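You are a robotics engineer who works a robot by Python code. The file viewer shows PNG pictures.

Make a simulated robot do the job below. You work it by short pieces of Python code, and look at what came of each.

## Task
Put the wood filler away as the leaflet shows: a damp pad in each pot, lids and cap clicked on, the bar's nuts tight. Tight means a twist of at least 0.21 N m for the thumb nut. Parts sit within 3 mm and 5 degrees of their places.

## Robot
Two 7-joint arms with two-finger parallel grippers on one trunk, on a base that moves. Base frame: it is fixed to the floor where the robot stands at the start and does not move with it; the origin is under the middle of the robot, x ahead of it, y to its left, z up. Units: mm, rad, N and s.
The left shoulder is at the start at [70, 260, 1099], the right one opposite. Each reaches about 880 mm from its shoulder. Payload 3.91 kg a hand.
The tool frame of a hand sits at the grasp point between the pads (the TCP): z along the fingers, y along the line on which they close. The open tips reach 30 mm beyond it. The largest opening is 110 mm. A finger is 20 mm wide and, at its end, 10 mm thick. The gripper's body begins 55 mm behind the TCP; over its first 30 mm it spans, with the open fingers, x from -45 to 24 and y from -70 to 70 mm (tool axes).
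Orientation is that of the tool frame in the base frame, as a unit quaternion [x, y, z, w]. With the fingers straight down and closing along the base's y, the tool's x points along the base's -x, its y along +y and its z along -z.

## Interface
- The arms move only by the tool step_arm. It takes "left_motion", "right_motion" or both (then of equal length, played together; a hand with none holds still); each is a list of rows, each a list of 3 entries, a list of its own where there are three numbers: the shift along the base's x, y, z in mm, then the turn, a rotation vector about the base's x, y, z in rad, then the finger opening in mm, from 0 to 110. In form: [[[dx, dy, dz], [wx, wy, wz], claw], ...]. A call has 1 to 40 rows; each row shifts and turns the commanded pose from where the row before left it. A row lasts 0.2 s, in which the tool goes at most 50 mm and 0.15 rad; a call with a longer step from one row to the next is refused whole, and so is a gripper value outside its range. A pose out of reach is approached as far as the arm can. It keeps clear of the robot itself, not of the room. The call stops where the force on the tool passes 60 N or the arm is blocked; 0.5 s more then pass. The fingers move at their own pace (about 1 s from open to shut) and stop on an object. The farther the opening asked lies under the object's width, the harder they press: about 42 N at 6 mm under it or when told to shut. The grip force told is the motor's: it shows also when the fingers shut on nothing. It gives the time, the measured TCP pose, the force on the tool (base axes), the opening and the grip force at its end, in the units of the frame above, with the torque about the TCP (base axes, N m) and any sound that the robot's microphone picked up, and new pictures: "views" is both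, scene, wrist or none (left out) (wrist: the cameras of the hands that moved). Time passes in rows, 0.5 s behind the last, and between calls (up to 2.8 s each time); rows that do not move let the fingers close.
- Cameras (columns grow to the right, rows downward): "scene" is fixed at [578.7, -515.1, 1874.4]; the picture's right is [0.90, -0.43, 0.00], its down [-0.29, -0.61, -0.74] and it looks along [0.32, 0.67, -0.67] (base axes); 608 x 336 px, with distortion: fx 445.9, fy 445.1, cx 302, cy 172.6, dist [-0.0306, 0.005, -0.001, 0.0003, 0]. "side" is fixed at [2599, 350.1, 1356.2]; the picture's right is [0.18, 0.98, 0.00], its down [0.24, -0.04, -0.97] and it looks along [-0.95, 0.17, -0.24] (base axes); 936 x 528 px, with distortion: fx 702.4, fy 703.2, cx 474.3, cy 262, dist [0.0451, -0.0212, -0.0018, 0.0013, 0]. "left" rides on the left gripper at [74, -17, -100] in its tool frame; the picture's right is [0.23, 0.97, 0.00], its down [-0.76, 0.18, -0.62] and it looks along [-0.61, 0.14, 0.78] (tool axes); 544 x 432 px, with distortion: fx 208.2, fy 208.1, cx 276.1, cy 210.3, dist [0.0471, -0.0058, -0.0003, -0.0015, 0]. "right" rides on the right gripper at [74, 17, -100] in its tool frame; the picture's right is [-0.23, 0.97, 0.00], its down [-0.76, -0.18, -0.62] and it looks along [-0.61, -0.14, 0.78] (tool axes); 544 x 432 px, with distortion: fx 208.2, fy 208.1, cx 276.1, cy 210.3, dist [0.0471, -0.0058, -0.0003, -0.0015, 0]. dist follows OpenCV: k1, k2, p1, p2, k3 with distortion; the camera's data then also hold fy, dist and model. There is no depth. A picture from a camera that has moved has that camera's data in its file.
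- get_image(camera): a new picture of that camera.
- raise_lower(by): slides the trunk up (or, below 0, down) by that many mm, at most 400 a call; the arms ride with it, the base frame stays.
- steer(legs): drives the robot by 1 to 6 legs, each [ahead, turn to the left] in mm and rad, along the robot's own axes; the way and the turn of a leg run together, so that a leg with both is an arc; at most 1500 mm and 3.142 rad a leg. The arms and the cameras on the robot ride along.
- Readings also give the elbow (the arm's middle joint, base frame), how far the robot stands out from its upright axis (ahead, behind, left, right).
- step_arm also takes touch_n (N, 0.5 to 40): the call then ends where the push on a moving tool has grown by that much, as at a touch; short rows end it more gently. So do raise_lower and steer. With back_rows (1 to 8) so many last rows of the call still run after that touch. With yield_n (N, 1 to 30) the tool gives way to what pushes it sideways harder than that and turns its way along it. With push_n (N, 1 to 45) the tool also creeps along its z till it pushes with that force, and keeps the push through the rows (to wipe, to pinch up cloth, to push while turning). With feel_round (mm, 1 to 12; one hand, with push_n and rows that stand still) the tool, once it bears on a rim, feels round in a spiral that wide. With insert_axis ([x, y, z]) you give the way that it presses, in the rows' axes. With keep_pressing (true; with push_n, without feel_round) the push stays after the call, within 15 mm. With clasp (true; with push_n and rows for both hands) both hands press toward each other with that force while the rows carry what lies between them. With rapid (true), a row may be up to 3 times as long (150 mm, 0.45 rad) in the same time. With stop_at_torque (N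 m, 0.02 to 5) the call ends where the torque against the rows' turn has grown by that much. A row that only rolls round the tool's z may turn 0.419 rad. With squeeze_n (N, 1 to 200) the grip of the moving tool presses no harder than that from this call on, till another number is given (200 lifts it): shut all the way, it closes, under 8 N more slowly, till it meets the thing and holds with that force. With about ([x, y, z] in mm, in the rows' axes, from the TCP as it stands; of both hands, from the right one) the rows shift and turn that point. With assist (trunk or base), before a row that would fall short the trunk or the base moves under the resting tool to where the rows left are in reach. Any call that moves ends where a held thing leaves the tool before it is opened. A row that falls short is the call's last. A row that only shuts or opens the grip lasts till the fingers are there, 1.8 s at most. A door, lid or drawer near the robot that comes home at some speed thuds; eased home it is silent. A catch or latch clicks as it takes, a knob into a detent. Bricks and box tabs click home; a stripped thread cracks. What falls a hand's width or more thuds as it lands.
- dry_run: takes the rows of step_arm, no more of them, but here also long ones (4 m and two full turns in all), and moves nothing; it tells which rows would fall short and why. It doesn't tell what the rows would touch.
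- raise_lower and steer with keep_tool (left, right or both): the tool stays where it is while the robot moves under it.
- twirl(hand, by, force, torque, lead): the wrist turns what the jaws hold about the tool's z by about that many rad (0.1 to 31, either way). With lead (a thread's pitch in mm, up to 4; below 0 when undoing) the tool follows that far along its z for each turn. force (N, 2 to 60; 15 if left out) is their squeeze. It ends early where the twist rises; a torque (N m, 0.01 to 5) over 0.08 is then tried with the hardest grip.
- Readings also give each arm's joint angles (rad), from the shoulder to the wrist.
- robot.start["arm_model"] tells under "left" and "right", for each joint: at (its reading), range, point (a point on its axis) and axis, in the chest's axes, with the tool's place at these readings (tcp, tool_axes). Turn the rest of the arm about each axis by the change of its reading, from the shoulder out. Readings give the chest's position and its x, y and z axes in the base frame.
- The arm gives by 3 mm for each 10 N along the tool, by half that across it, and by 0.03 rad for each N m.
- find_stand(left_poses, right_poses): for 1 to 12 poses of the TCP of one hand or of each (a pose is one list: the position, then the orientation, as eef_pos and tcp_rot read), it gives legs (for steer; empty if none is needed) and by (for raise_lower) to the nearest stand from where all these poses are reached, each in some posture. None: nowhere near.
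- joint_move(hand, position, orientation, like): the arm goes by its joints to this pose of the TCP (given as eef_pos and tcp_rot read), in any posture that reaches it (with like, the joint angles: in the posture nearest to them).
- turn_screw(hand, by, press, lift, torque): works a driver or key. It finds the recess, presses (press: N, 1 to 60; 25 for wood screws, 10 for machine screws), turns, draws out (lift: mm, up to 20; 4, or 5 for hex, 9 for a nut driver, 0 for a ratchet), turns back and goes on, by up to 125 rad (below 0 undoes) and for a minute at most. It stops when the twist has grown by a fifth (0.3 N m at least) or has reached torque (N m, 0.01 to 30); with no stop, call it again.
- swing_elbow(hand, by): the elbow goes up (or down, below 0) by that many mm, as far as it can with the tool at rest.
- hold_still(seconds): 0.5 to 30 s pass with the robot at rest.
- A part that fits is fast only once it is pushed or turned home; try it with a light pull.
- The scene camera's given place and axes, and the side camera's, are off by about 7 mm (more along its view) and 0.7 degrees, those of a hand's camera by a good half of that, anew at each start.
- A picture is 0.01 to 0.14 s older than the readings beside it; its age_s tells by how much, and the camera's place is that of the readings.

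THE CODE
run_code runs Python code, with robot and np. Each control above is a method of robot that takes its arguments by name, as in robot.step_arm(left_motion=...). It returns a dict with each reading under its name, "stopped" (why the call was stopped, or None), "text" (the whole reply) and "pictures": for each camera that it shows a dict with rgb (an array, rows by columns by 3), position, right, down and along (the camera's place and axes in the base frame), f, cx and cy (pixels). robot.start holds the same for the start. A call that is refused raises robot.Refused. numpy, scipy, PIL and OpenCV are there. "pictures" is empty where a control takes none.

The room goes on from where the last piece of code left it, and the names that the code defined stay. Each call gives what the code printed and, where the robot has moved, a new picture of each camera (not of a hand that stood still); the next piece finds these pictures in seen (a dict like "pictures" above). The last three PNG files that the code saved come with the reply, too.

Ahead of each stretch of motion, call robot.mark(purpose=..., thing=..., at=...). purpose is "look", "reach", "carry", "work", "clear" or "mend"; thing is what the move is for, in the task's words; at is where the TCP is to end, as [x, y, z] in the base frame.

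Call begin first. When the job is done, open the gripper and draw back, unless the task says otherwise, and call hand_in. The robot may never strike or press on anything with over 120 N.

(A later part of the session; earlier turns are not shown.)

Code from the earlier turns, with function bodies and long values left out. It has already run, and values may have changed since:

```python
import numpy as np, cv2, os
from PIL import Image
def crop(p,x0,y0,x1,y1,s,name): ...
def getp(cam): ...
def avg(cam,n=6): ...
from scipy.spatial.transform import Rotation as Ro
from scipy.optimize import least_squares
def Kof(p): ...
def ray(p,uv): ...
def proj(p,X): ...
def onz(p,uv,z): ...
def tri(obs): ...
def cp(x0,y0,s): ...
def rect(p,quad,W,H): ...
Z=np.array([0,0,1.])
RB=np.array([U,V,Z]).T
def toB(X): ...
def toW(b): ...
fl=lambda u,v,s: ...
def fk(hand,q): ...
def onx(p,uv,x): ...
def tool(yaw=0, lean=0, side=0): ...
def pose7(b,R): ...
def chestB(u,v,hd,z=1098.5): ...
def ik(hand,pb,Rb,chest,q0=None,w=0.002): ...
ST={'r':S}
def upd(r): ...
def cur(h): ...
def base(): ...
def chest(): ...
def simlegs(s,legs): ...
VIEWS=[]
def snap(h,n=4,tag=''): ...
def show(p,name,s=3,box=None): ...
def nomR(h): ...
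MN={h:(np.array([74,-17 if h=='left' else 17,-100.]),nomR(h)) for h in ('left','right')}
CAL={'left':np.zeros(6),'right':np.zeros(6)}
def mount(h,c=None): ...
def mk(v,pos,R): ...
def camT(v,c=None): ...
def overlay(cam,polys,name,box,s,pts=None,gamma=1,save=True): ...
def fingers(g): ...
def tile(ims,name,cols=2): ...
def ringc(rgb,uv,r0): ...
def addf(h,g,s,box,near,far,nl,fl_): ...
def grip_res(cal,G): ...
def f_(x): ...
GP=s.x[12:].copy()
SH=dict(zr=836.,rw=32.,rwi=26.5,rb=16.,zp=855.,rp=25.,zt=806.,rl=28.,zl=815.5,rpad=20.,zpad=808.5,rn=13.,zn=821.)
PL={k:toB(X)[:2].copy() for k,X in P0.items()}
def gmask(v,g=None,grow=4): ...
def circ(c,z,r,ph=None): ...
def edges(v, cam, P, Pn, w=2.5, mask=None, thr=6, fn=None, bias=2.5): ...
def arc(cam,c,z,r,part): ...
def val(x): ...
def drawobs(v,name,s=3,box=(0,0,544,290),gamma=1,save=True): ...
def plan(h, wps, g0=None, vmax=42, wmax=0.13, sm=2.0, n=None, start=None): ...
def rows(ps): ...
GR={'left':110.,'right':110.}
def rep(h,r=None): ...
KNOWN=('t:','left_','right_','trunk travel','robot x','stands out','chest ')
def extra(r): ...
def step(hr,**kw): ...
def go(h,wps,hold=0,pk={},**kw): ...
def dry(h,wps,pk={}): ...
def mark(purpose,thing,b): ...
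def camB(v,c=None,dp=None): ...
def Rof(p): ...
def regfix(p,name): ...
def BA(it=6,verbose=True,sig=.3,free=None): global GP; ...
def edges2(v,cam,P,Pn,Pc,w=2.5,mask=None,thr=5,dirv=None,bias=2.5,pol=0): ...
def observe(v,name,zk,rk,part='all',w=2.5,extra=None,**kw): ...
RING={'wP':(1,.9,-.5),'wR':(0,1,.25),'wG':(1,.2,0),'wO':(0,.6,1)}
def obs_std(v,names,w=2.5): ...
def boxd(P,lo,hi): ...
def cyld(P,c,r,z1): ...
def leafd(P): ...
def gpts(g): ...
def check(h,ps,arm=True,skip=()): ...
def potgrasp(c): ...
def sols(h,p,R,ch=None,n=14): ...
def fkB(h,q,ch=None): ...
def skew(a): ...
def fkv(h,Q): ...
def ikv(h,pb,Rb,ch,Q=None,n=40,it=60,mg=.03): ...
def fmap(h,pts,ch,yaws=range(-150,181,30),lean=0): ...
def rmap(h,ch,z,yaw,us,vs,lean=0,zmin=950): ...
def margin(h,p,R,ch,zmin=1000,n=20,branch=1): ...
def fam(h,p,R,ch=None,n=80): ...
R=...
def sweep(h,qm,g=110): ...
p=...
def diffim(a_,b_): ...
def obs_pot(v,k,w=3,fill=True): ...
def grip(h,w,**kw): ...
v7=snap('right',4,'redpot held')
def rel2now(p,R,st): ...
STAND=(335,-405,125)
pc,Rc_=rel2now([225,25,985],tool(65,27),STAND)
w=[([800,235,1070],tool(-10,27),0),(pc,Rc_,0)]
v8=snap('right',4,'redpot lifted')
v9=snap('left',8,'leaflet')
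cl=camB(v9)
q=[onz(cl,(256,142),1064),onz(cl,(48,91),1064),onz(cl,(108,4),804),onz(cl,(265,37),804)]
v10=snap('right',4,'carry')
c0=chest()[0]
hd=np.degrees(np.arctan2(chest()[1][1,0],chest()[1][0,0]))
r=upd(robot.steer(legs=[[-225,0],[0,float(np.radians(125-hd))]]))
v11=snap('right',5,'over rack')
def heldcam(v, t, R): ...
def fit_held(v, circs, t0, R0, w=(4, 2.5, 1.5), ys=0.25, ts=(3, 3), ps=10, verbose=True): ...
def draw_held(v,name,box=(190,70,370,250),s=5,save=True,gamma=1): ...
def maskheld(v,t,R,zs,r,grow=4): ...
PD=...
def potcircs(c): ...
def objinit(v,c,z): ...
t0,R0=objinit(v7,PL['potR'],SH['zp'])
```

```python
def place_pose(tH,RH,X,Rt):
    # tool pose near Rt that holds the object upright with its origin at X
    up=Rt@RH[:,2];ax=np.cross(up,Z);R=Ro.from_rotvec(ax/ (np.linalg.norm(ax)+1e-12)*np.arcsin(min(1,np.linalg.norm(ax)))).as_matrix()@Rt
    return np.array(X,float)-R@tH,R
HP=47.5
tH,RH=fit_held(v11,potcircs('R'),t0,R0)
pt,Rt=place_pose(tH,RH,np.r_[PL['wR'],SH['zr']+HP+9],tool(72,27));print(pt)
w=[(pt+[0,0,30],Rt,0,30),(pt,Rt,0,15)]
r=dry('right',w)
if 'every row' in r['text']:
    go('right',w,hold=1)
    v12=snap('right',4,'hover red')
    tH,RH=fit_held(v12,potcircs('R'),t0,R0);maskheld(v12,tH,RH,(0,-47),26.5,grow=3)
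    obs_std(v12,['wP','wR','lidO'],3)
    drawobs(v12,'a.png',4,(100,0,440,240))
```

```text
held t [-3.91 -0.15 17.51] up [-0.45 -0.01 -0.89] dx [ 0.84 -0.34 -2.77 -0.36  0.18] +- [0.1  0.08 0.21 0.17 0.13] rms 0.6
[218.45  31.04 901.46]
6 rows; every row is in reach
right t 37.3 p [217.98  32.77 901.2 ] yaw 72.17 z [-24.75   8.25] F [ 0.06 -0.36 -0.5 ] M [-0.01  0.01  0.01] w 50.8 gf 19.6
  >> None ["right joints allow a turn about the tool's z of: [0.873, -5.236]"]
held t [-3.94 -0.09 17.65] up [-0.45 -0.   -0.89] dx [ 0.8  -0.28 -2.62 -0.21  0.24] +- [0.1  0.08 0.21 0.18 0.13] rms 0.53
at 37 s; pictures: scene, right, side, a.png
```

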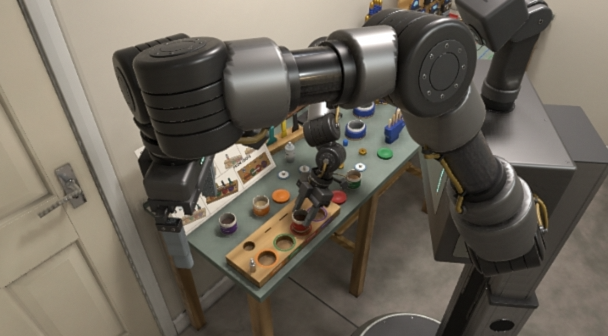

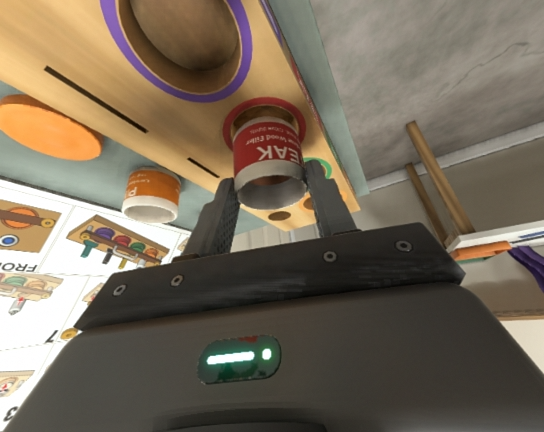

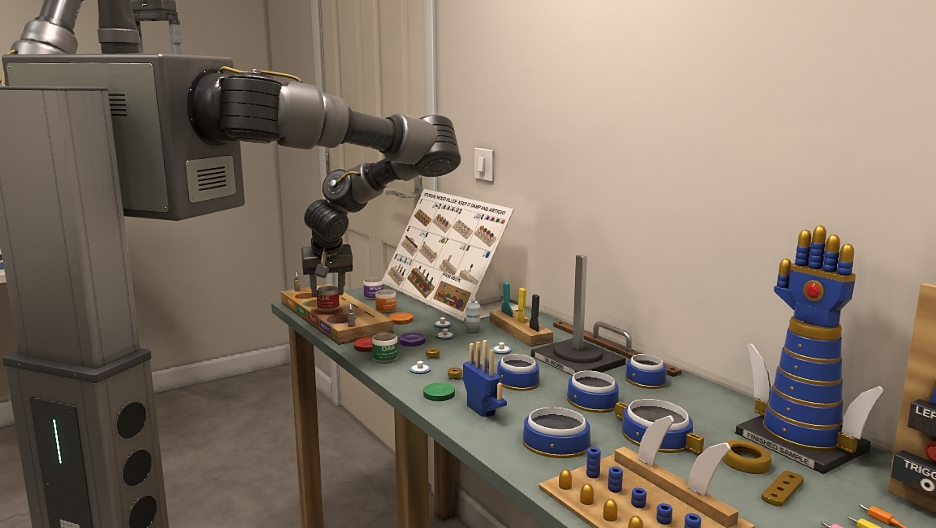

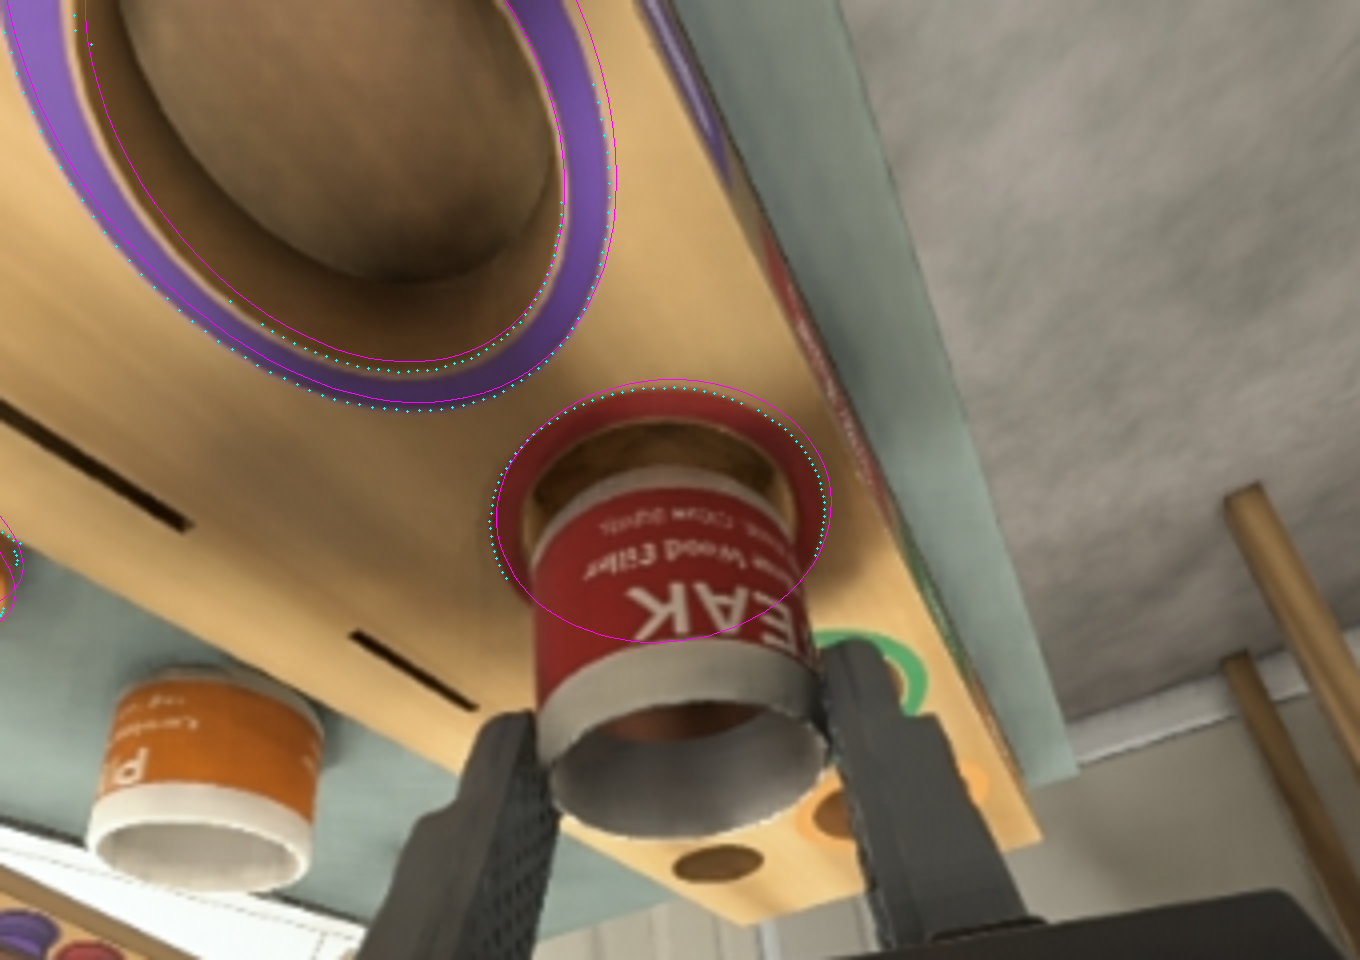

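```python
for v in VIEWS:
    if 'hand' in v:
        t=(toB(v['position'])-v['tp'])@v['tR']-MN[v['hand']][0]
        rv=Ro.from_matrix(RB.T@Rof(v)@(v['tR']@MN[v['hand']][1]).T).as_rotvec()*1000
        print(v['id'],v['hand'],'dt(tool)',t,'bench',v['tR']@t,'drot',rv,'dp',v.get('dp'))
DPS=np.array([.7,.7,.7,1.5,1.5,1.5])
for i in range(2):
    BA(verbose=(lambda k:k[0] in('cal','dp') or k[1] in('wR','wP','zr','zp','zt','rp','rwi')) if i else False)
    obs_std(v12,['wP','wR','lidO'],2);obs_pot(v12,'potO',2,fill=False)
def posed(v):
    dp=v.get('dp',np.zeros(6));return v['tp']+dp[:3],Ro.from_rotvec(dp[3:]/1000).as_matrix()@v['tR']
tH,RH=fit_held(v12,potcircs('R'),t0,R0)
p,R=posed(v12);bot=p+R@(tH+RH@[0,0,-HP]);print('pot bottom',bot,'up',np.degrees(R@RH[:,2])[:2],'well',PL['wR'],SH['zr'])
```

```text
0 right dt(tool) [-0.55  0.98 -1.19] bench [-1.    0.52  1.19] drot [-0. -0. -0.] dp [-0.57  0.11 -0.21  0.32 -0.11 -0.73]
1 left dt(tool) [-0.5   0.96 -0.8 ] bench [-0.98  0.47  0.8 ] drot [-0.  0.  0.] dp None
2 right dt(tool) [-0.99  0.96 -1.2 ] bench [-0.99  0.96  1.2 ] drot [-1.13  0.19  0.33] dp [-0.26 -0.07  0.12 -0.55  0.14 -0.32]
3 left dt(tool) [-1.51 -0.09 -2.15] bench [0.04 1.51 2.15] drot [0.56 3.11 0.54] dp None
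6 right dt(tool) [-1.53  0.37 -0.  ] bench [0.4  1.4  0.58] drot [-0.32 -1.32  1.21] dp [-0.02  0.06  0.    0.17  0.04  0.04]
7 right dt(tool) [-1.46 -0.04 -1.29] bench [0.31 0.34 1.9 ] drot [-0.42  3.58  4.74] dp [-0.1  -0.25  0.35 -0.26  0.43  0.04]
8 right dt(tool) [-1.14  1.4   0.03] bench [-0.55  1.65  0.5 ] drot [0.01 1.71 1.3 ] dp [ 0.1   0.25  0.05 -0.5   0.15  0.  ]
9 right dt(tool) [-1.25  1.3  -0.14] bench [-0.46  1.61  0.7 ] drot [-0.63  2.78  1.64] dp None
10 right dt(tool) [-0.98  0.21 -0.57] bench [0.18 0.62 0.96] drot [-2.49  4.16  0.73] dp None
11 left dt(tool) [-0.83 -0.2  -0.3 ] bench [0.17 0.83 0.3 ] drot [-0.27  2.24  1.38] dp None
12 right dt(tool) [-0.45 -0.01 -0.07] bench [-0.19  0.32  0.26] drot [-1.8  -2.11  2.63] dp [ 0.14 -0.11 -0.44 -0.08 -0.87 -0.09]
13 right dt(tool) [-0.9  -2.21 -0.72] bench [0.49 2.21 1.04] drot [-0.02  0.41  3.09] dp [0.7  0.03 0.23 0.35 1.23 0.51]
14 right dt(tool) [-0.32  0.9  -1.02] bench [-0.11 -0.92  1.05] drot [-1.79 -2.38  3.31] dp None
('cal', 'right') [  1.9    3.32  -4.44 -11.6    3.13  -3.86] +- [0.34 0.23 0.6  0.95 1.24 1.22]
('dp', 0) [-0.94  0.33 -0.24  0.28 -0.04 -1.12] +- [0.44 0.43 0.43 1.1  0.94 0.75]
('sh', 'zr') [831.21] +- [0.7]
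('sh', 'rwi') [26.54] +- [0.07]
('pl', 'wR') [207.65  35.56] +- [0.51 0.49]
('pl', 'wP') [282.59  35.96] +- [0.44 0.47]
('sh', 'zp') [849.09] +- [0.66]
('sh', 'rp') [25.9] +- [0.07]
('sh', 'zt') [801.04] +- [0.76]
('dp', 2) [-0.54 -0.02  0.16 -0.38  0.21 -0.62] +- [0.44 0.46 0.43 1.15 0.96 0.76]
('dp', 7) [-0.16 -0.3   0.65 -0.37  0.55  0.03] +- [0.51 0.51 0.39 1.3  1.29 1.5 ]
('dp', 8) [ 0.16  0.3   0.36 -0.69  0.2  -0.  ] +- [0.51 0.51 0.39 1.31 1.31 1.5 ]
('dp', 13) [0.97 0.6  0.27 0.59 1.46 0.46] +- [0.42 0.4  0.35 1.05 1.13 0.87]
('dp', 12) [ 0.18 -0.07 -0.47  0.01 -0.85 -0.21] +- [0.51 0.49 0.41 1.4  1.23 1.05]
('dp', 14) [ 0.42 -0.92 -0.42 -0.23 -0.06  0.28] +- [0.43 0.41 0.37 1.11 1.25 0.91]
('dp', 6) [-0.09  0.14 -0.04  0.18  0.1   0.07] +- [0.68 0.68 0.67 1.48 1.49 1.49]
('cal', 'left') [  0.21  -2.83  -3.24  -5.09 -11.08  -7.4 ] +- [0.37 0.27 0.61 1.29 2.2  1.6 ]
Traceback (most recent call last):
  File "code41", line 9, in <module>
    BA(verbose=(lambda k:k[0] in('cal','dp') or k[1] in('wR','wP','zr','zp','zt','rp','rwi')) if i else False)
    ~~^^^^^^^^^^^^^^^^^^^^^^^^^^^^^^^^^^^^^^^^^^^^^^^^^^^^^^^^^^^^^^^^^^^^^^^^^^^^^^^^^^^^^^^^^^^^^^^^^^^^^^^^
  File "code18", line 92, in BA
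    if verbose is True and k[0] not in('dp',) or (callable(verbose) and verbose(k)): print(k,par[k],'+-',SD[k])
                                                                        ~~~~~~~^^^
  File "code41", line 9, in <lambda>
    BA(verbose=(lambda k:k[0] in('cal','dp') or k[1] in('wR','wP','zr','zp','zt','rp','rwi')) if i else False)
                                                ~^^^
IndexError: tuple index out of range
at 37 s; pictures: none, as the robot has not moved
```

```python
TN={'right':np.array([73.5,17.2,-100.5]),'left':np.array([73.5,-17.2,-100.5])}
def nomR2(h):
    return Ro.from_matrix([v.get('tR0',v['tR']).T@RB.T@Rof(v) for v in VIEWS if v.get('hand')==h]).mean().as_matrix()
RN={h:nomR2(h) for h in TN}
print(RN['left'].round(4).tolist(),RN['right'].round(4).tolist())
Mi=np.diag([1,-1,1.]);Rl=Mi@RN['left']@np.diag([-1,1,1.])
RN['right']=Ro.from_matrix([RN['right'],Rl]).mean(weights=[10,3]).as_matrix();RN['left']=Mi@RN['right']@np.diag([-1,1,1.])
def setpose(v,w):
    if 'tp0' not in v: v['tp0']=v['tp'].copy();v['tR0']=v['tR'].copy()
    R=RB.T@Rof(v)@RN[v['hand']].T;p=toB(v['position'])-R@TN[v['hand']]
    v['tp']=v['tp0']*(1-w)+p*w;v['tR']=Ro.from_matrix([v['tR0'],R]).mean(weights=[1-w+1e-9,w+1e-9]).as_matrix()
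DPS=np.array([1,1,1,2.5,2.5,2.5])
for w_ in (0,.5,1):
    for v in VIEWS:
        if 'hand' in v: setpose(v,w_)
    BA(verbose=False)
    D=np.array([ST['par'][k] for k in ST['par'] if k[0]=='dp' and k[1]!=6]);print(w_,np.sqrt((D**2).mean(0)),CAL['right'],PL['wR'],SH['zr'],GP)
```

```text
[[0.2267, -0.7615, -0.6072], [0.974, 0.177, 0.1416], [-0.0003, -0.6235, 0.7818]] [[-0.2277, -0.7613, -0.6071], [0.9737, -0.1784, -0.1416], [-0.0005, -0.6234, 0.7819]]
0 [0.77 0.48 0.41 0.72 1.16 0.75] [  1.72   3.27  -4.07 -11.53   3.24  -3.92] [207.68  35.74] 831.0948319021544 [  9.53  29.79  23.29 -63.27  45.87  25.16   0.34]
0.5 [0.68 0.2  0.33 0.7  0.89 0.54] [  1.64   3.25  -3.97 -11.54   3.43  -3.94] [207.64  36.04] 831.1527288470668 [  9.52  29.81  23.26 -63.2   45.83  25.14   0.3 ]
1 [0.6  0.5  0.43 0.81 0.73 0.63] [  1.56   3.23  -3.88 -11.55   3.63  -3.96] [207.6   36.33] 831.2139063792993 [  9.52  29.83  23.24 -63.12  45.79  25.12   0.26]
at 37 s; pictures: none, as the robot has not moved
```

```python
DPS=np.array([.55,.55,.55,1.3,1.3,1.3])
for v in VIEWS:
    if 'hand' in v: setpose(v,.5)
def snap(h,n=4,tag=''):
    p=avg(h,n);pb,Rb=cur(h)
    p=dict(p);p['hand']=h;p['tp']=pb;p['tR']=Rb;p['grip']=ST['r'][h+'_grip_width'];p['tag']=tag;p['id']=len(VIEWS);setpose(p,.5)
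    VIEWS.append(p);return p
def posed(v):
    dp=v.get('dp',np.zeros(6));return v['tp']+dp[:3],Ro.from_rotvec(dp[3:]/1000).as_matrix()@v['tR']
obs_std(v12,['wP','wR','lidO'],2);BA(verbose=False)
tH,RH=fit_held(v12,potcircs('R'),t0,R0)
p,R=posed(v12);bot=p+R@(tH+RH@[0,0,-HP]);print('pot bottom',bot,'up',np.degrees(R@RH[:,2])[:2],'well',PL['wR'],SH['zr'],v12['dp'])
for k,r_ in ST['info'].items():
    if k[0]==v12['id']: print(k,len(r_),r_.mean().round(2),r_.std().round(2))
cam=camB(v12)
overlay(cam,[circ(PL['wR'],SH['zr'],SH['rw']),circ(PL['wR'],SH['zr'],SH['rwi']),circ(bot,bot[2],25.5),circ(bot,bot[2]+2,26)],'a.png',(210,85,320,175),10,gamma=.7)
```

```text
held t [-4.24 -0.18 18.19] up [-0.45 -0.   -0.89] dx [ 0.51 -0.36 -2.09 -0.26  0.25] +- [0.1  0.08 0.21 0.18 0.13] rms 0.56
pot bottom [206.81  36.07 839.2 ] up [ 0.18 -0.09] well [207.6   35.77] 831.363960337491 [ 0.31 -0.21 -0.35 -0.15  0.09 -0.07]
(14, 'potO', 'zp', 'rpi', 'near') 24 0.06 0.15
(14, 'potO', 'zlab', 'rp', 'near') 26 0.02 0.22
(14, 'potO', 'zlab0', 'rp', 'near') 25 -0.02 0.1
(14, 'wP', 'zr', 'rw', 'all') 77 0.03 0.13
(14, 'wP', 'zr', 'rwi', 'far') 67 -0.25 0.32
(14, 'wR', 'zr', 'rw', 'all') 69 -0.02 0.11
(14, 'lidO', 'zl', 'rl', 'far') 47 0.15 0.37
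(14, 'lidO', 'zt', 'rl', 'near') 22 0.07 0.73
at 37 s; pictures: a.png
```

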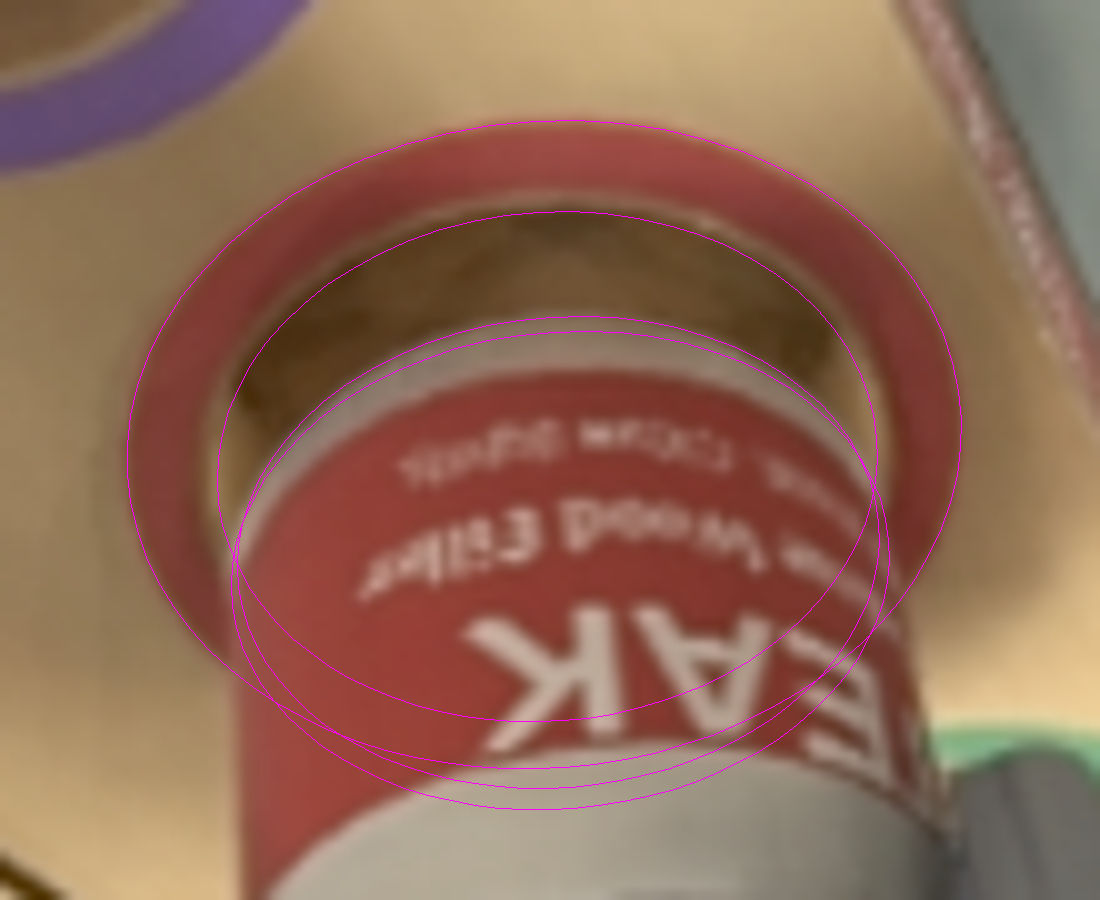

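```python
def relrows(segs,g):
    out=[]
    for s_ in segs:
        d,n=s_[0],s_[1];gg=s_[2] if len(s_)>2 and s_[2] is not None else g;rv=np.array(s_[3],float) if len(s_)>3 else np.zeros(3)
        for i in range(n): out.append([list(map(float,RB@np.array(d,float)/n)),list(map(float,RB@rv/n)),float(gg)])
    return out
def rel(h,segs,**kw): return step({h:relrows(segs,GR[h])},**kw)
e=PL['wR']-bot[:2];z0=cur('right')[0][2]
rel('right',[([e[0],e[1],-5],2),([0,0,-6],3),([0,0,-12],3),([0,0,-6],4)],touch_n=4);print('down',z0-cur('right')[0][2])
v13=snap('right',4,'red in')
tH2,RH2=fit_held(v13,potcircs('R')[:3],t0,R0);maskheld(v13,tH2,RH2,(0,-28),26.5,grow=3)
obs_std(v13,['wP','wR'],3);BA(verbose=False)
p,R=posed(v13);print('rim',p+R@tH2,PL['wR'],np.degrees(R@RH2[:,2])[:2])
show(v13,'a.png',6,(180,70,370,230))
```

```text
right t 40.6 p [219.8   31.96 873.4 ] yaw 72.31 z [-24.79   8.12] F [-0.05  0.13  0.3 ] M [0.03 0.03 0.03] w 50.8 gf 19.7
  >> stopped in row 12 (right hand): the force on the tool changed by as much as was asked; the commanded pose now lies on the row's line, as far along as the tool got ["right joints allow a turn about the tool's z of: [1.047, -5.061]", "stopped in row 12 (right hand): the force on the tool changed by as much as was asked; the commanded pose now lies on the row's line, as far along as the tool got"]
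down 27.800000000000068
held t [-4.66 -0.4  19.  ] up [-0.45  0.01 -0.89] dx [ 0.08 -0.59 -1.28  0.29  0.29] +- [0.26 0.11 0.46 0.27 0.26] rms 0.63
rim [207.66  36.56 858.57] [207.57  35.58] [ 0.01 -0.62]
at 41 s; pictures: scene, right, side, a.png
```

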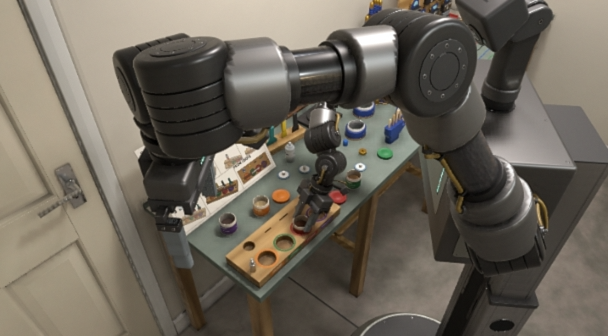

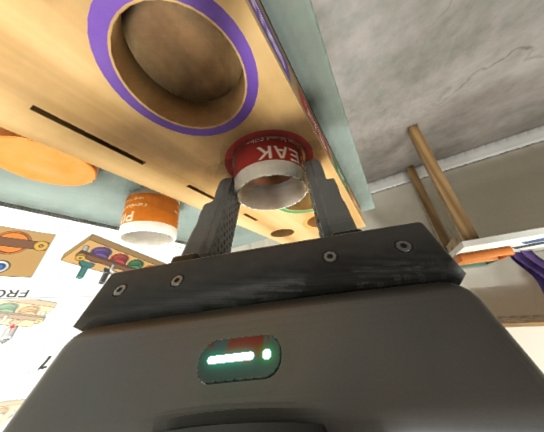

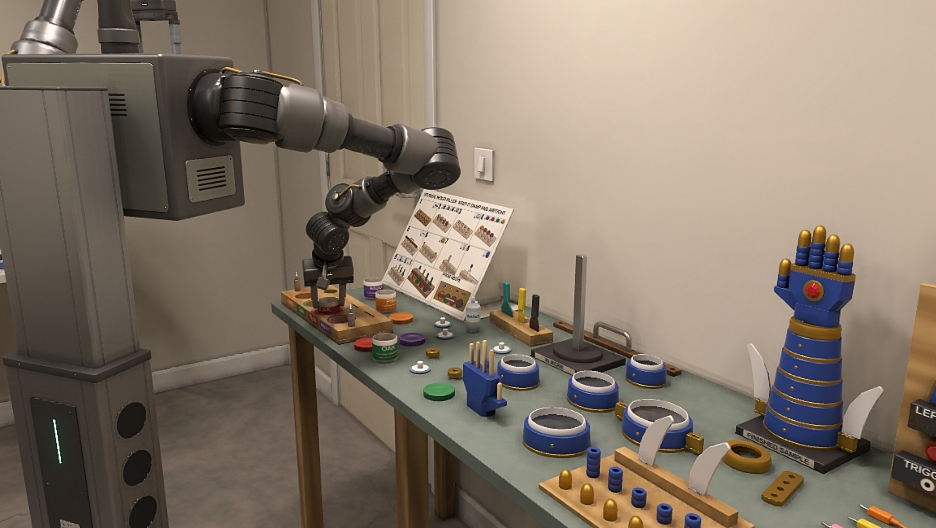

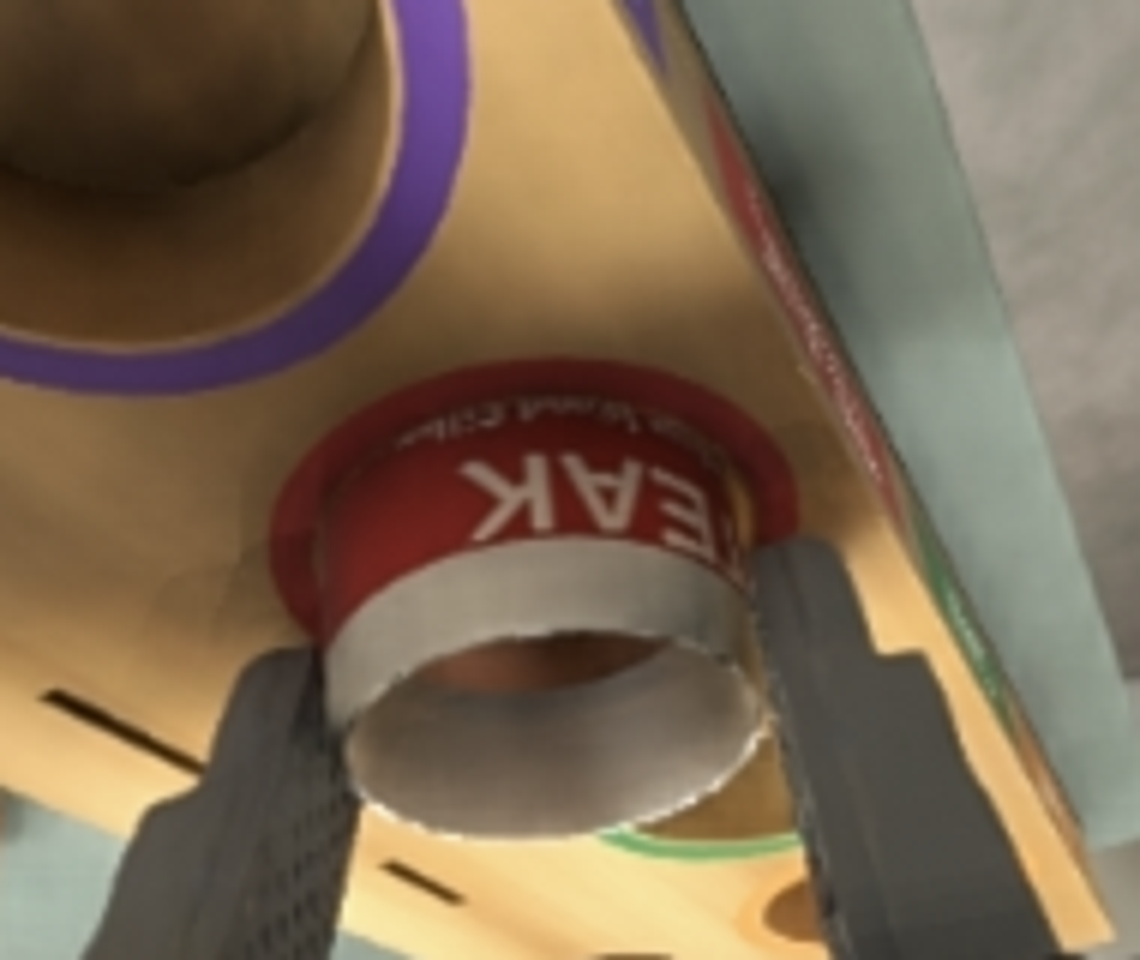

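```python
def release_go(h,w_open,wps,hold=1,pk={},**kw):
    rw=[[[0,0,0],[0,0,0],float(w_open)]]+rows(plan(h,wps,g0=w_open,**pk));rw+=[[[0,0,0],[0,0,0],rw[-1][2]]]*hold
    return step({h:rw},**kw)
KNOWN=KNOWN+('right joints allow','left joints allow')
def okdry(h,wps,**pk):
    rw=rows(plan(h,wps,**pk));r=robot.dry_run(**{h+'_motion':rw})
    if 'every row' not in r['text']: print('DRY:',r['text']);return False
    return True
mark('clear','red pot of wood filler',cur('right')[0]+[0,0,50])
p=cur('right')[0]
w=[(p+[8,-3,45],None,66,25),(np.r_[PL['potO'],925]+[0,-40,8],tool(80,6),68),(np.r_[PL['potO'],915],tool(80),68,25)]
check('right',plan('right',w,g0=66))
if okdry('right',w,g0=66):
    grip('right',66)
    mark('reach','orange pot of wood filler',np.r_[PL['potO'],860])
    go('right',w,hold=1)
    v14=snap('right',4,'hover potO')
    for i in range(2):
        obs_pot(v14,'potO',3 if i==0 else 2);obs_std(v14,['lidO'],2.5);BA(verbose=False)
    print(PL['potO'],v14['dp'],CAL['right'],SH)
    drawobs(v14,'a.png',4,(100,0,440,260))
```

```text
{'table': (42, 'hand', 0)} ikerr 0.0 q [ 1.57  0.38 -2.13  1.4  -1.02  0.09  1.83]
elbow [ 396.53  163.15 1301.28] j5 [ 196.41  188.26 1182.29] j6 [ 195.89  195.1  1105.03] reach 546.5086605439892
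right t 41.1 p [219.66  32.13 873.2 ] yaw 72.17 z [-24.75   8.25] F [ 0.38 -0.39 -0.8 ] M [ 0.01  0.01 -0.01] w 66.0 gf 0.0
right t 43.4 p [195.83 194.46 915.  ] yaw 79.89 z [-0.07 -0.22] F [-0.46  0.2   0.  ] M [ 0.02 -0.01 -0.03] w 67.5 gf 0.0
[195.89 195.04] [-0.07  0.21  0.46 -0.04  0.02  0.21] [  1.98   3.34  -4.85 -11.79   3.88  -3.86] {'zr': 831.6900684876952, 'rw': 33.30814531525004, 'rwi': 26.579389499182607, 'rb': 17.895604461069663, 'zp': 849.267391886071, 'rp': 25.89214654570813, 'zt': 801.3339490170025, 'rl': 30.278288967825, 'zl': 809.3265557946225, 'rpad': 20.0, 'zpad': 805.5757761289943, 'rn': 14.209067976623153, 'zn': 814.6818194164139, 'rpw': 17.068960044987538, 'rpi': 23.627575305633382, 'zlab': 839.0605997869667, 'zlab0': 807.2484169531641, 'zfill': 826.2012851251561, 'zb': 803.0}
at 43 s; pictures: scene, right, side, a.png
```

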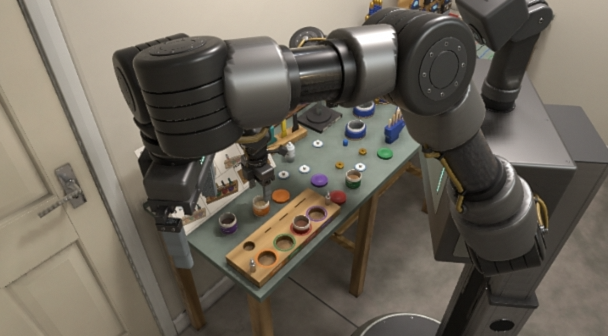

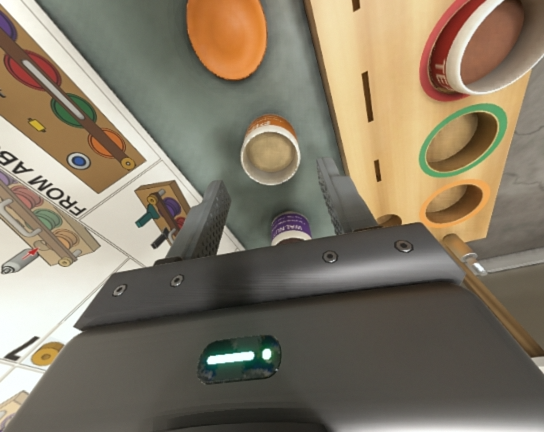

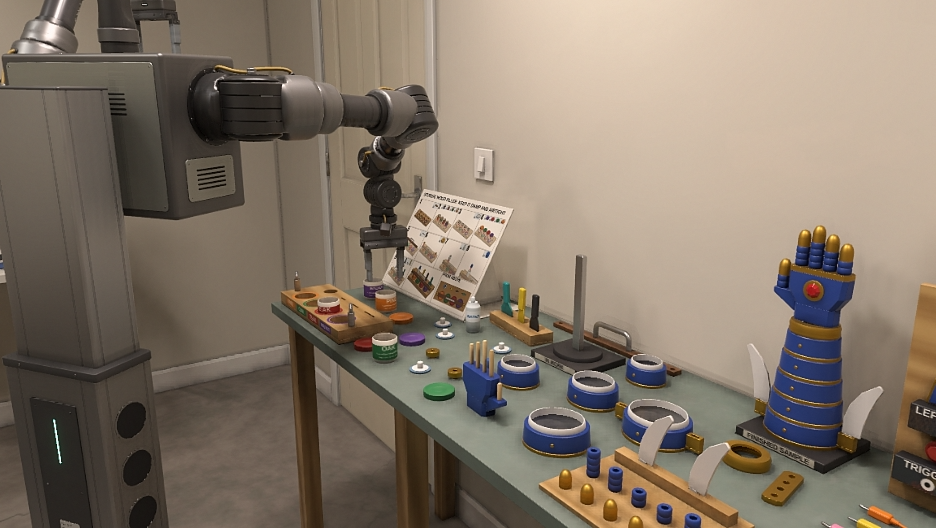

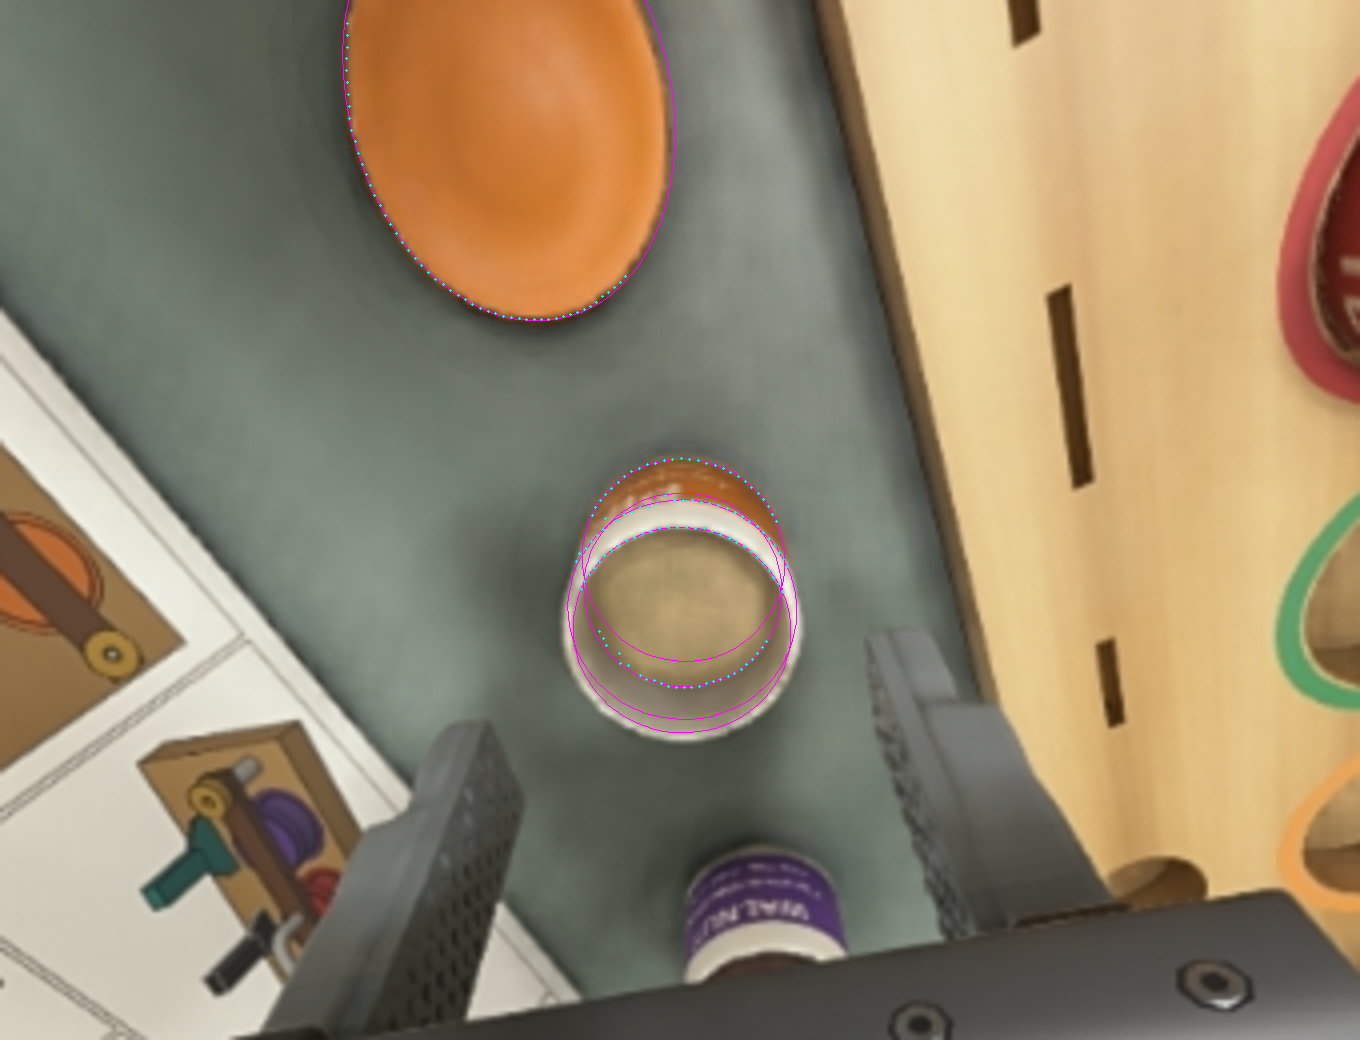

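```python
def est(h='right'):
    # best pose estimate: last fitted view if the hand has not moved since
    v=[x for x in VIEWS if x.get('hand')==h][-1]
    if np.allclose(v['tp0'],cur(h)[0],atol=1e-6): return posed(v)
    return cur(h)
def goe(wps,hold=0,h='right',pk={},pre=[],post=[],**kw):
    rw=list(pre)+rows(plan(h,wps,start=est(h),**pk));rw+=[[[0,0,0],[0,0,0],rw[-1][2]]]*hold+list(post)
    return step({h:rw},**kw)
ROW0=lambda g:[[0,0,0],[0,0,0],float(g)]
NAME={'O':'orange','P':'purple','G':'green','R':'red'}
def pot_grasp(c):
    global tH,RH,t0,R0
    k='pot'+c;R=est()[1];R=tool(np.degrees(np.arctan2(-R[1,1],-R[0,1])))
    goe([(np.r_[PL[k],SH['zp']+30-18],R,None,22)],hold=1,post=[ROW0(0)],squeeze_n=22)
    v=snap('right',4,'held '+k);t0,R0=objinit(v,PL[k],SH['zp'])
    tH,RH=fit_held(v,potcircs(c),t0,R0);return v
def pot_hover(c,yaw,via=None,wells=()):
    global tH,RH
    pt,Rt=place_pose(tH,RH,np.r_[PL['w'+c],SH['zr']+HP+8],tool(yaw));p=cur('right')[0]
    zc=930
    w=[([p[0],p[1],zc-10],None,0,28)]+([] if via is None else via)+[([pt[0],pt[1],zc],Rt,0),(pt,Rt,0,16)]
    if not okdry('right',w): return
    mark('carry',NAME[c]+' pot of wood filler',pt-[0,0,28])
    goe(w,hold=1)
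    v=snap('right',4,'hover w'+c);tH,RH=fit_held(v,potcircs(c),t0,R0);maskheld(v,tH,RH,(0,-47),26.5,grow=3)
    return v
def pot_offset(v,c,wells):
    global tH,RH
    for i in range(2):
        obs_std(v,wells,3 if i==0 else 2)
        if c=='O': observe(v,'wO','zr','rw',w=2,dirv=RING['wO'],thr=3);observe(v,'wO','zr','rwi','near',w=2,dirv=(1,.8,.5))
        BA(verbose=False)
    tH,RH=fit_held(v,potcircs(c),t0,R0)
    p,R=posed(v);bot=p+R@(tH+RH@[0,0,-HP]);print('pot bottom',bot,'up',np.degrees(R@RH[:,2])[:2],'well',PL['w'+c],SH['zr'],v['dp'])
    tile([drawobs(v,'',4,(150,0,400,260),save=False),draw_held(v,'',(190,110,360,270),5,save=False)],'a.png')
    return bot
obs_std(v14,['wG','wO'],2);BA(verbose=False)
v15=pot_grasp('O')
v16=pot_hover('O',88)
bot=pot_offset(v16,'O',['wG','wB'])
```

```text
right t 46.2 p [196.85 195.54 860.7 ] yaw 80.01 z [0.43 0.23] F [0.07 0.41 0.2 ] M [-0.01 -0.01  0.01] w 51.5 gf 20.8
held t [ 0.66  0.02 11.9 ] up [ 0.01 -0.01 -1.  ] dx [ 0.55 -1.25  0.35 -0.1   0.22] +- [0.11 0.07 0.24 0.19 0.14] rms 0.72
right t 49.0 p [ 57.36  34.67 899.5 ] yaw 87.56 z [0.33 0.39] F [ 0.01 -0.22 -1.1 ] M [-0.02  0.01  0.03] w 51.5 gf 20.1
held t [ 1.03  0.1  10.94] up [ 0.01 -0.   -1.  ] dx [ 0.93 -1.17 -0.61  0.25  0.51] +- [0.11 0.07 0.23 0.24 0.15] rms 0.78
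held t [ 1.04  0.11 10.87] up [ 0.01 -0.   -1.  ] dx [ 0.94 -1.15 -0.68  0.27  0.51] +- [0.11 0.07 0.23 0.24 0.15] rms 0.78
pot bottom [ 57.26  33.74 841.07] up [ 0.55 -0.35] well [57.78 34.75] 831.7189247568804 [-0.26 -0.45 -0.05 -0.12  0.37 -0.03]
at 49 s; pictures: scene, right, side, a.png
```

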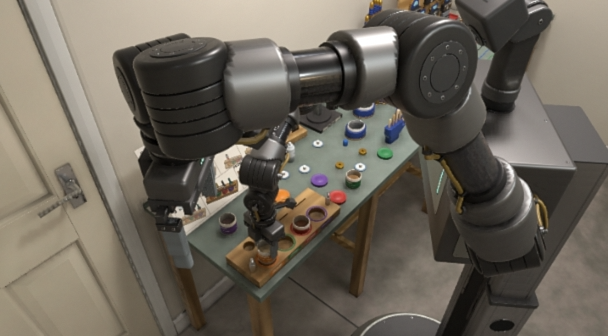

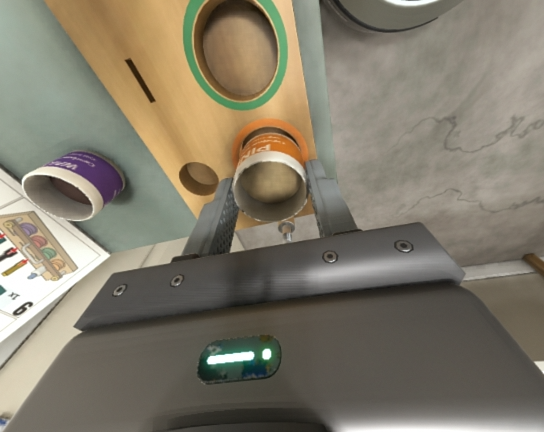

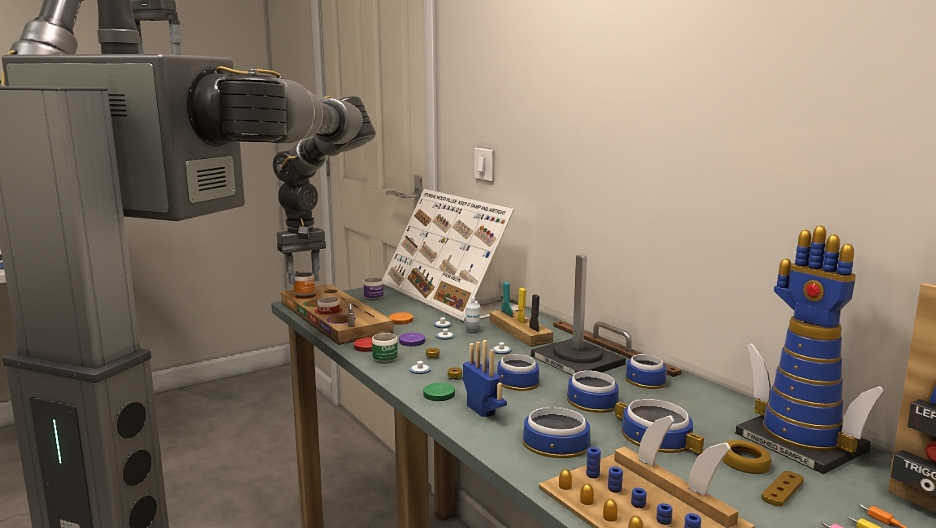

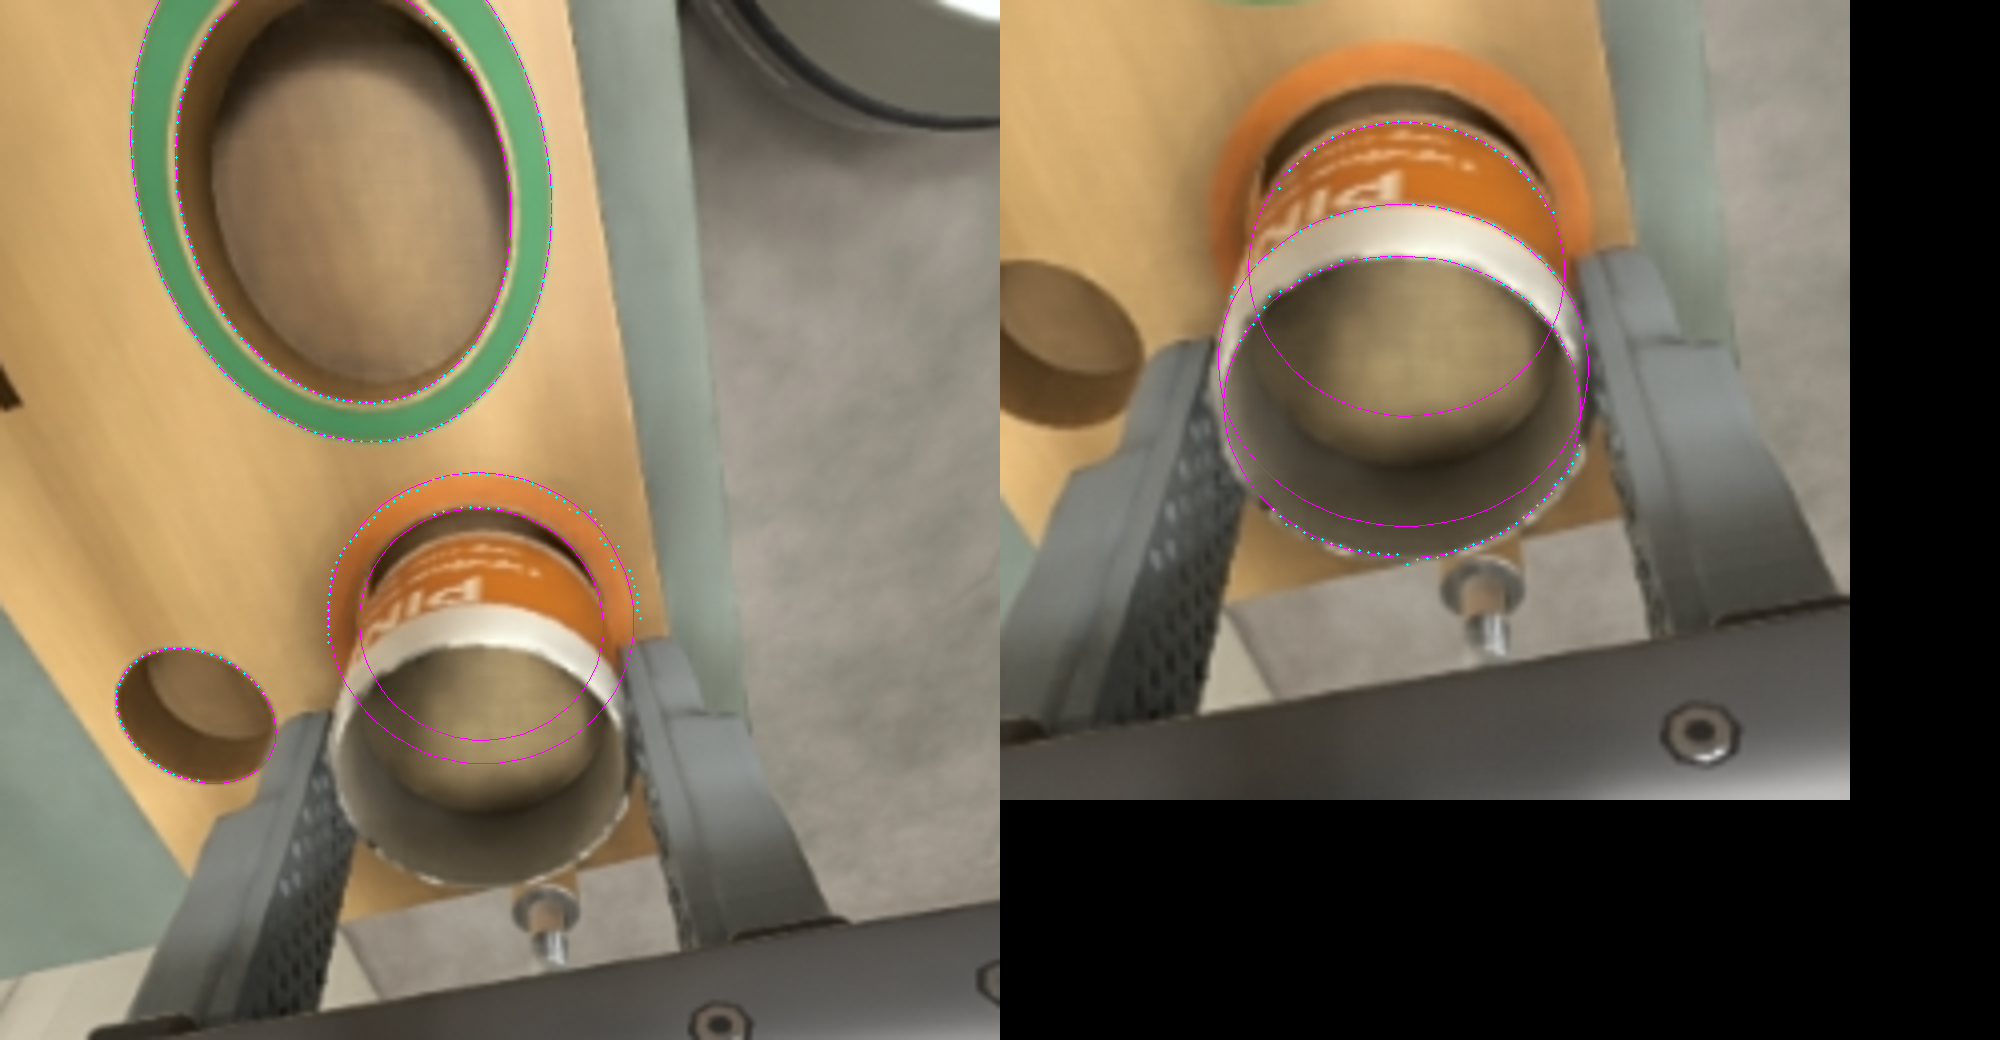

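```python
ZFL=811.3
def pot_insert(c,bot):
    e=PL['w'+c]-bot[:2];z0=cur('right')[0][2];gap=bot[2]-SH['zr'];tot=bot[2]-ZFL
    rel('right',[([e[0],e[1],-(gap-3)],2),([0,0,-6],3),([0,0,-12],3),([0,0,-(tot+2.5-gap-15)],5)],touch_n=4);d=z0-cur('right')[0][2];print('down',d,'expected',tot)
    return abs(d-tot)<2.2
def to_pot(c,yaw,via=[]):
    k='pot'+c;p=cur('right')[0]
    w=[(p+[0,0,48],None,66,25)]+via+[(np.r_[PL[k],912],tool(yaw),68,36)]
    check('right',plan('right',w,g0=66))
    if not okdry('right',w,g0=66): return
    mark('clear','pot of wood filler',p+[0,0,48]);grip('right',66)
    mark('reach',NAME[c]+' pot of wood filler',np.r_[PL[k],861]);go('right',w,hold=1)
    v=snap('right',4,'hover '+k);old=PL[k].copy()
    for i in range(2):
        obs_pot(v,k,3 if i==0 else 2);BA(verbose=False)
    print(k,old,PL[k],v['dp'],[(kk[2],len(r_),r_.std().round(2)) for kk,r_ in ST['info'].items() if kk[0]==v['id']])
    drawobs(v,'a.png',4,(150,40,400,260));return v
if pot_insert('O',bot):
    v17=to_pot('P',85)
```

```text
right t 52.0 p [ 58.31  34.35 871.4 ] yaw 87.56 z [0.33 0.39] F [ 0.75 -0.77  0.5 ] M [-0.02 -0.01  0.03] w 51.5 gf 20.6
  >> stopped in row 13 (right hand): the force on the tool changed by as much as was asked; the commanded pose now lies on the row's line, as far along as the tool got ["stopped in row 13 (right hand): the force on the tool changed by as much as was asked; the commanded pose now lies on the row's line, as far along as the tool got"]
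down 28.100000000000023 expected 29.766089253767177
{'leaf': (66, 'hand', 10), 'table': (41, 'hand', 0)} ikerr 0.0 q [ 1.49 -0.04 -2.3   0.69 -1.    0.48  1.59]
elbow [ 263.34   86.12 1267.8 ] j5 [  73.66  183.41 1170.86] j6 [  75.97  219.01 1101.98] reach 639.3135935370533
right t 52.6 p [ 58.08  34.56 871.2 ] yaw 87.56 z [0.33 0.39] F [0.02 0.54 0.8 ] M [-0.01  0.   -0.01] w 66.4 gf 0.1
right t 55.6 p [ 76.31 219.1  909.8 ] yaw 85.57 z [-0.11 -0.44] F [ 0.74 -0.55 -0.1 ] M [-0.04  0.01  0.02] w 67.9 gf 0.1
potP [ 75.94 219.  ] [ 76.48 218.85] [-0.76  0.07  0.28  0.04  0.17 -0.  ] [('zp', 30, np.float64(0.13)), ('zlab', 31, np.float64(0.17)), ('zlab0', 28, np.float64(0.14)), ('zfill', 43, np.float64(0.41))]
at 56 s; pictures: scene, right, side, a.png
```

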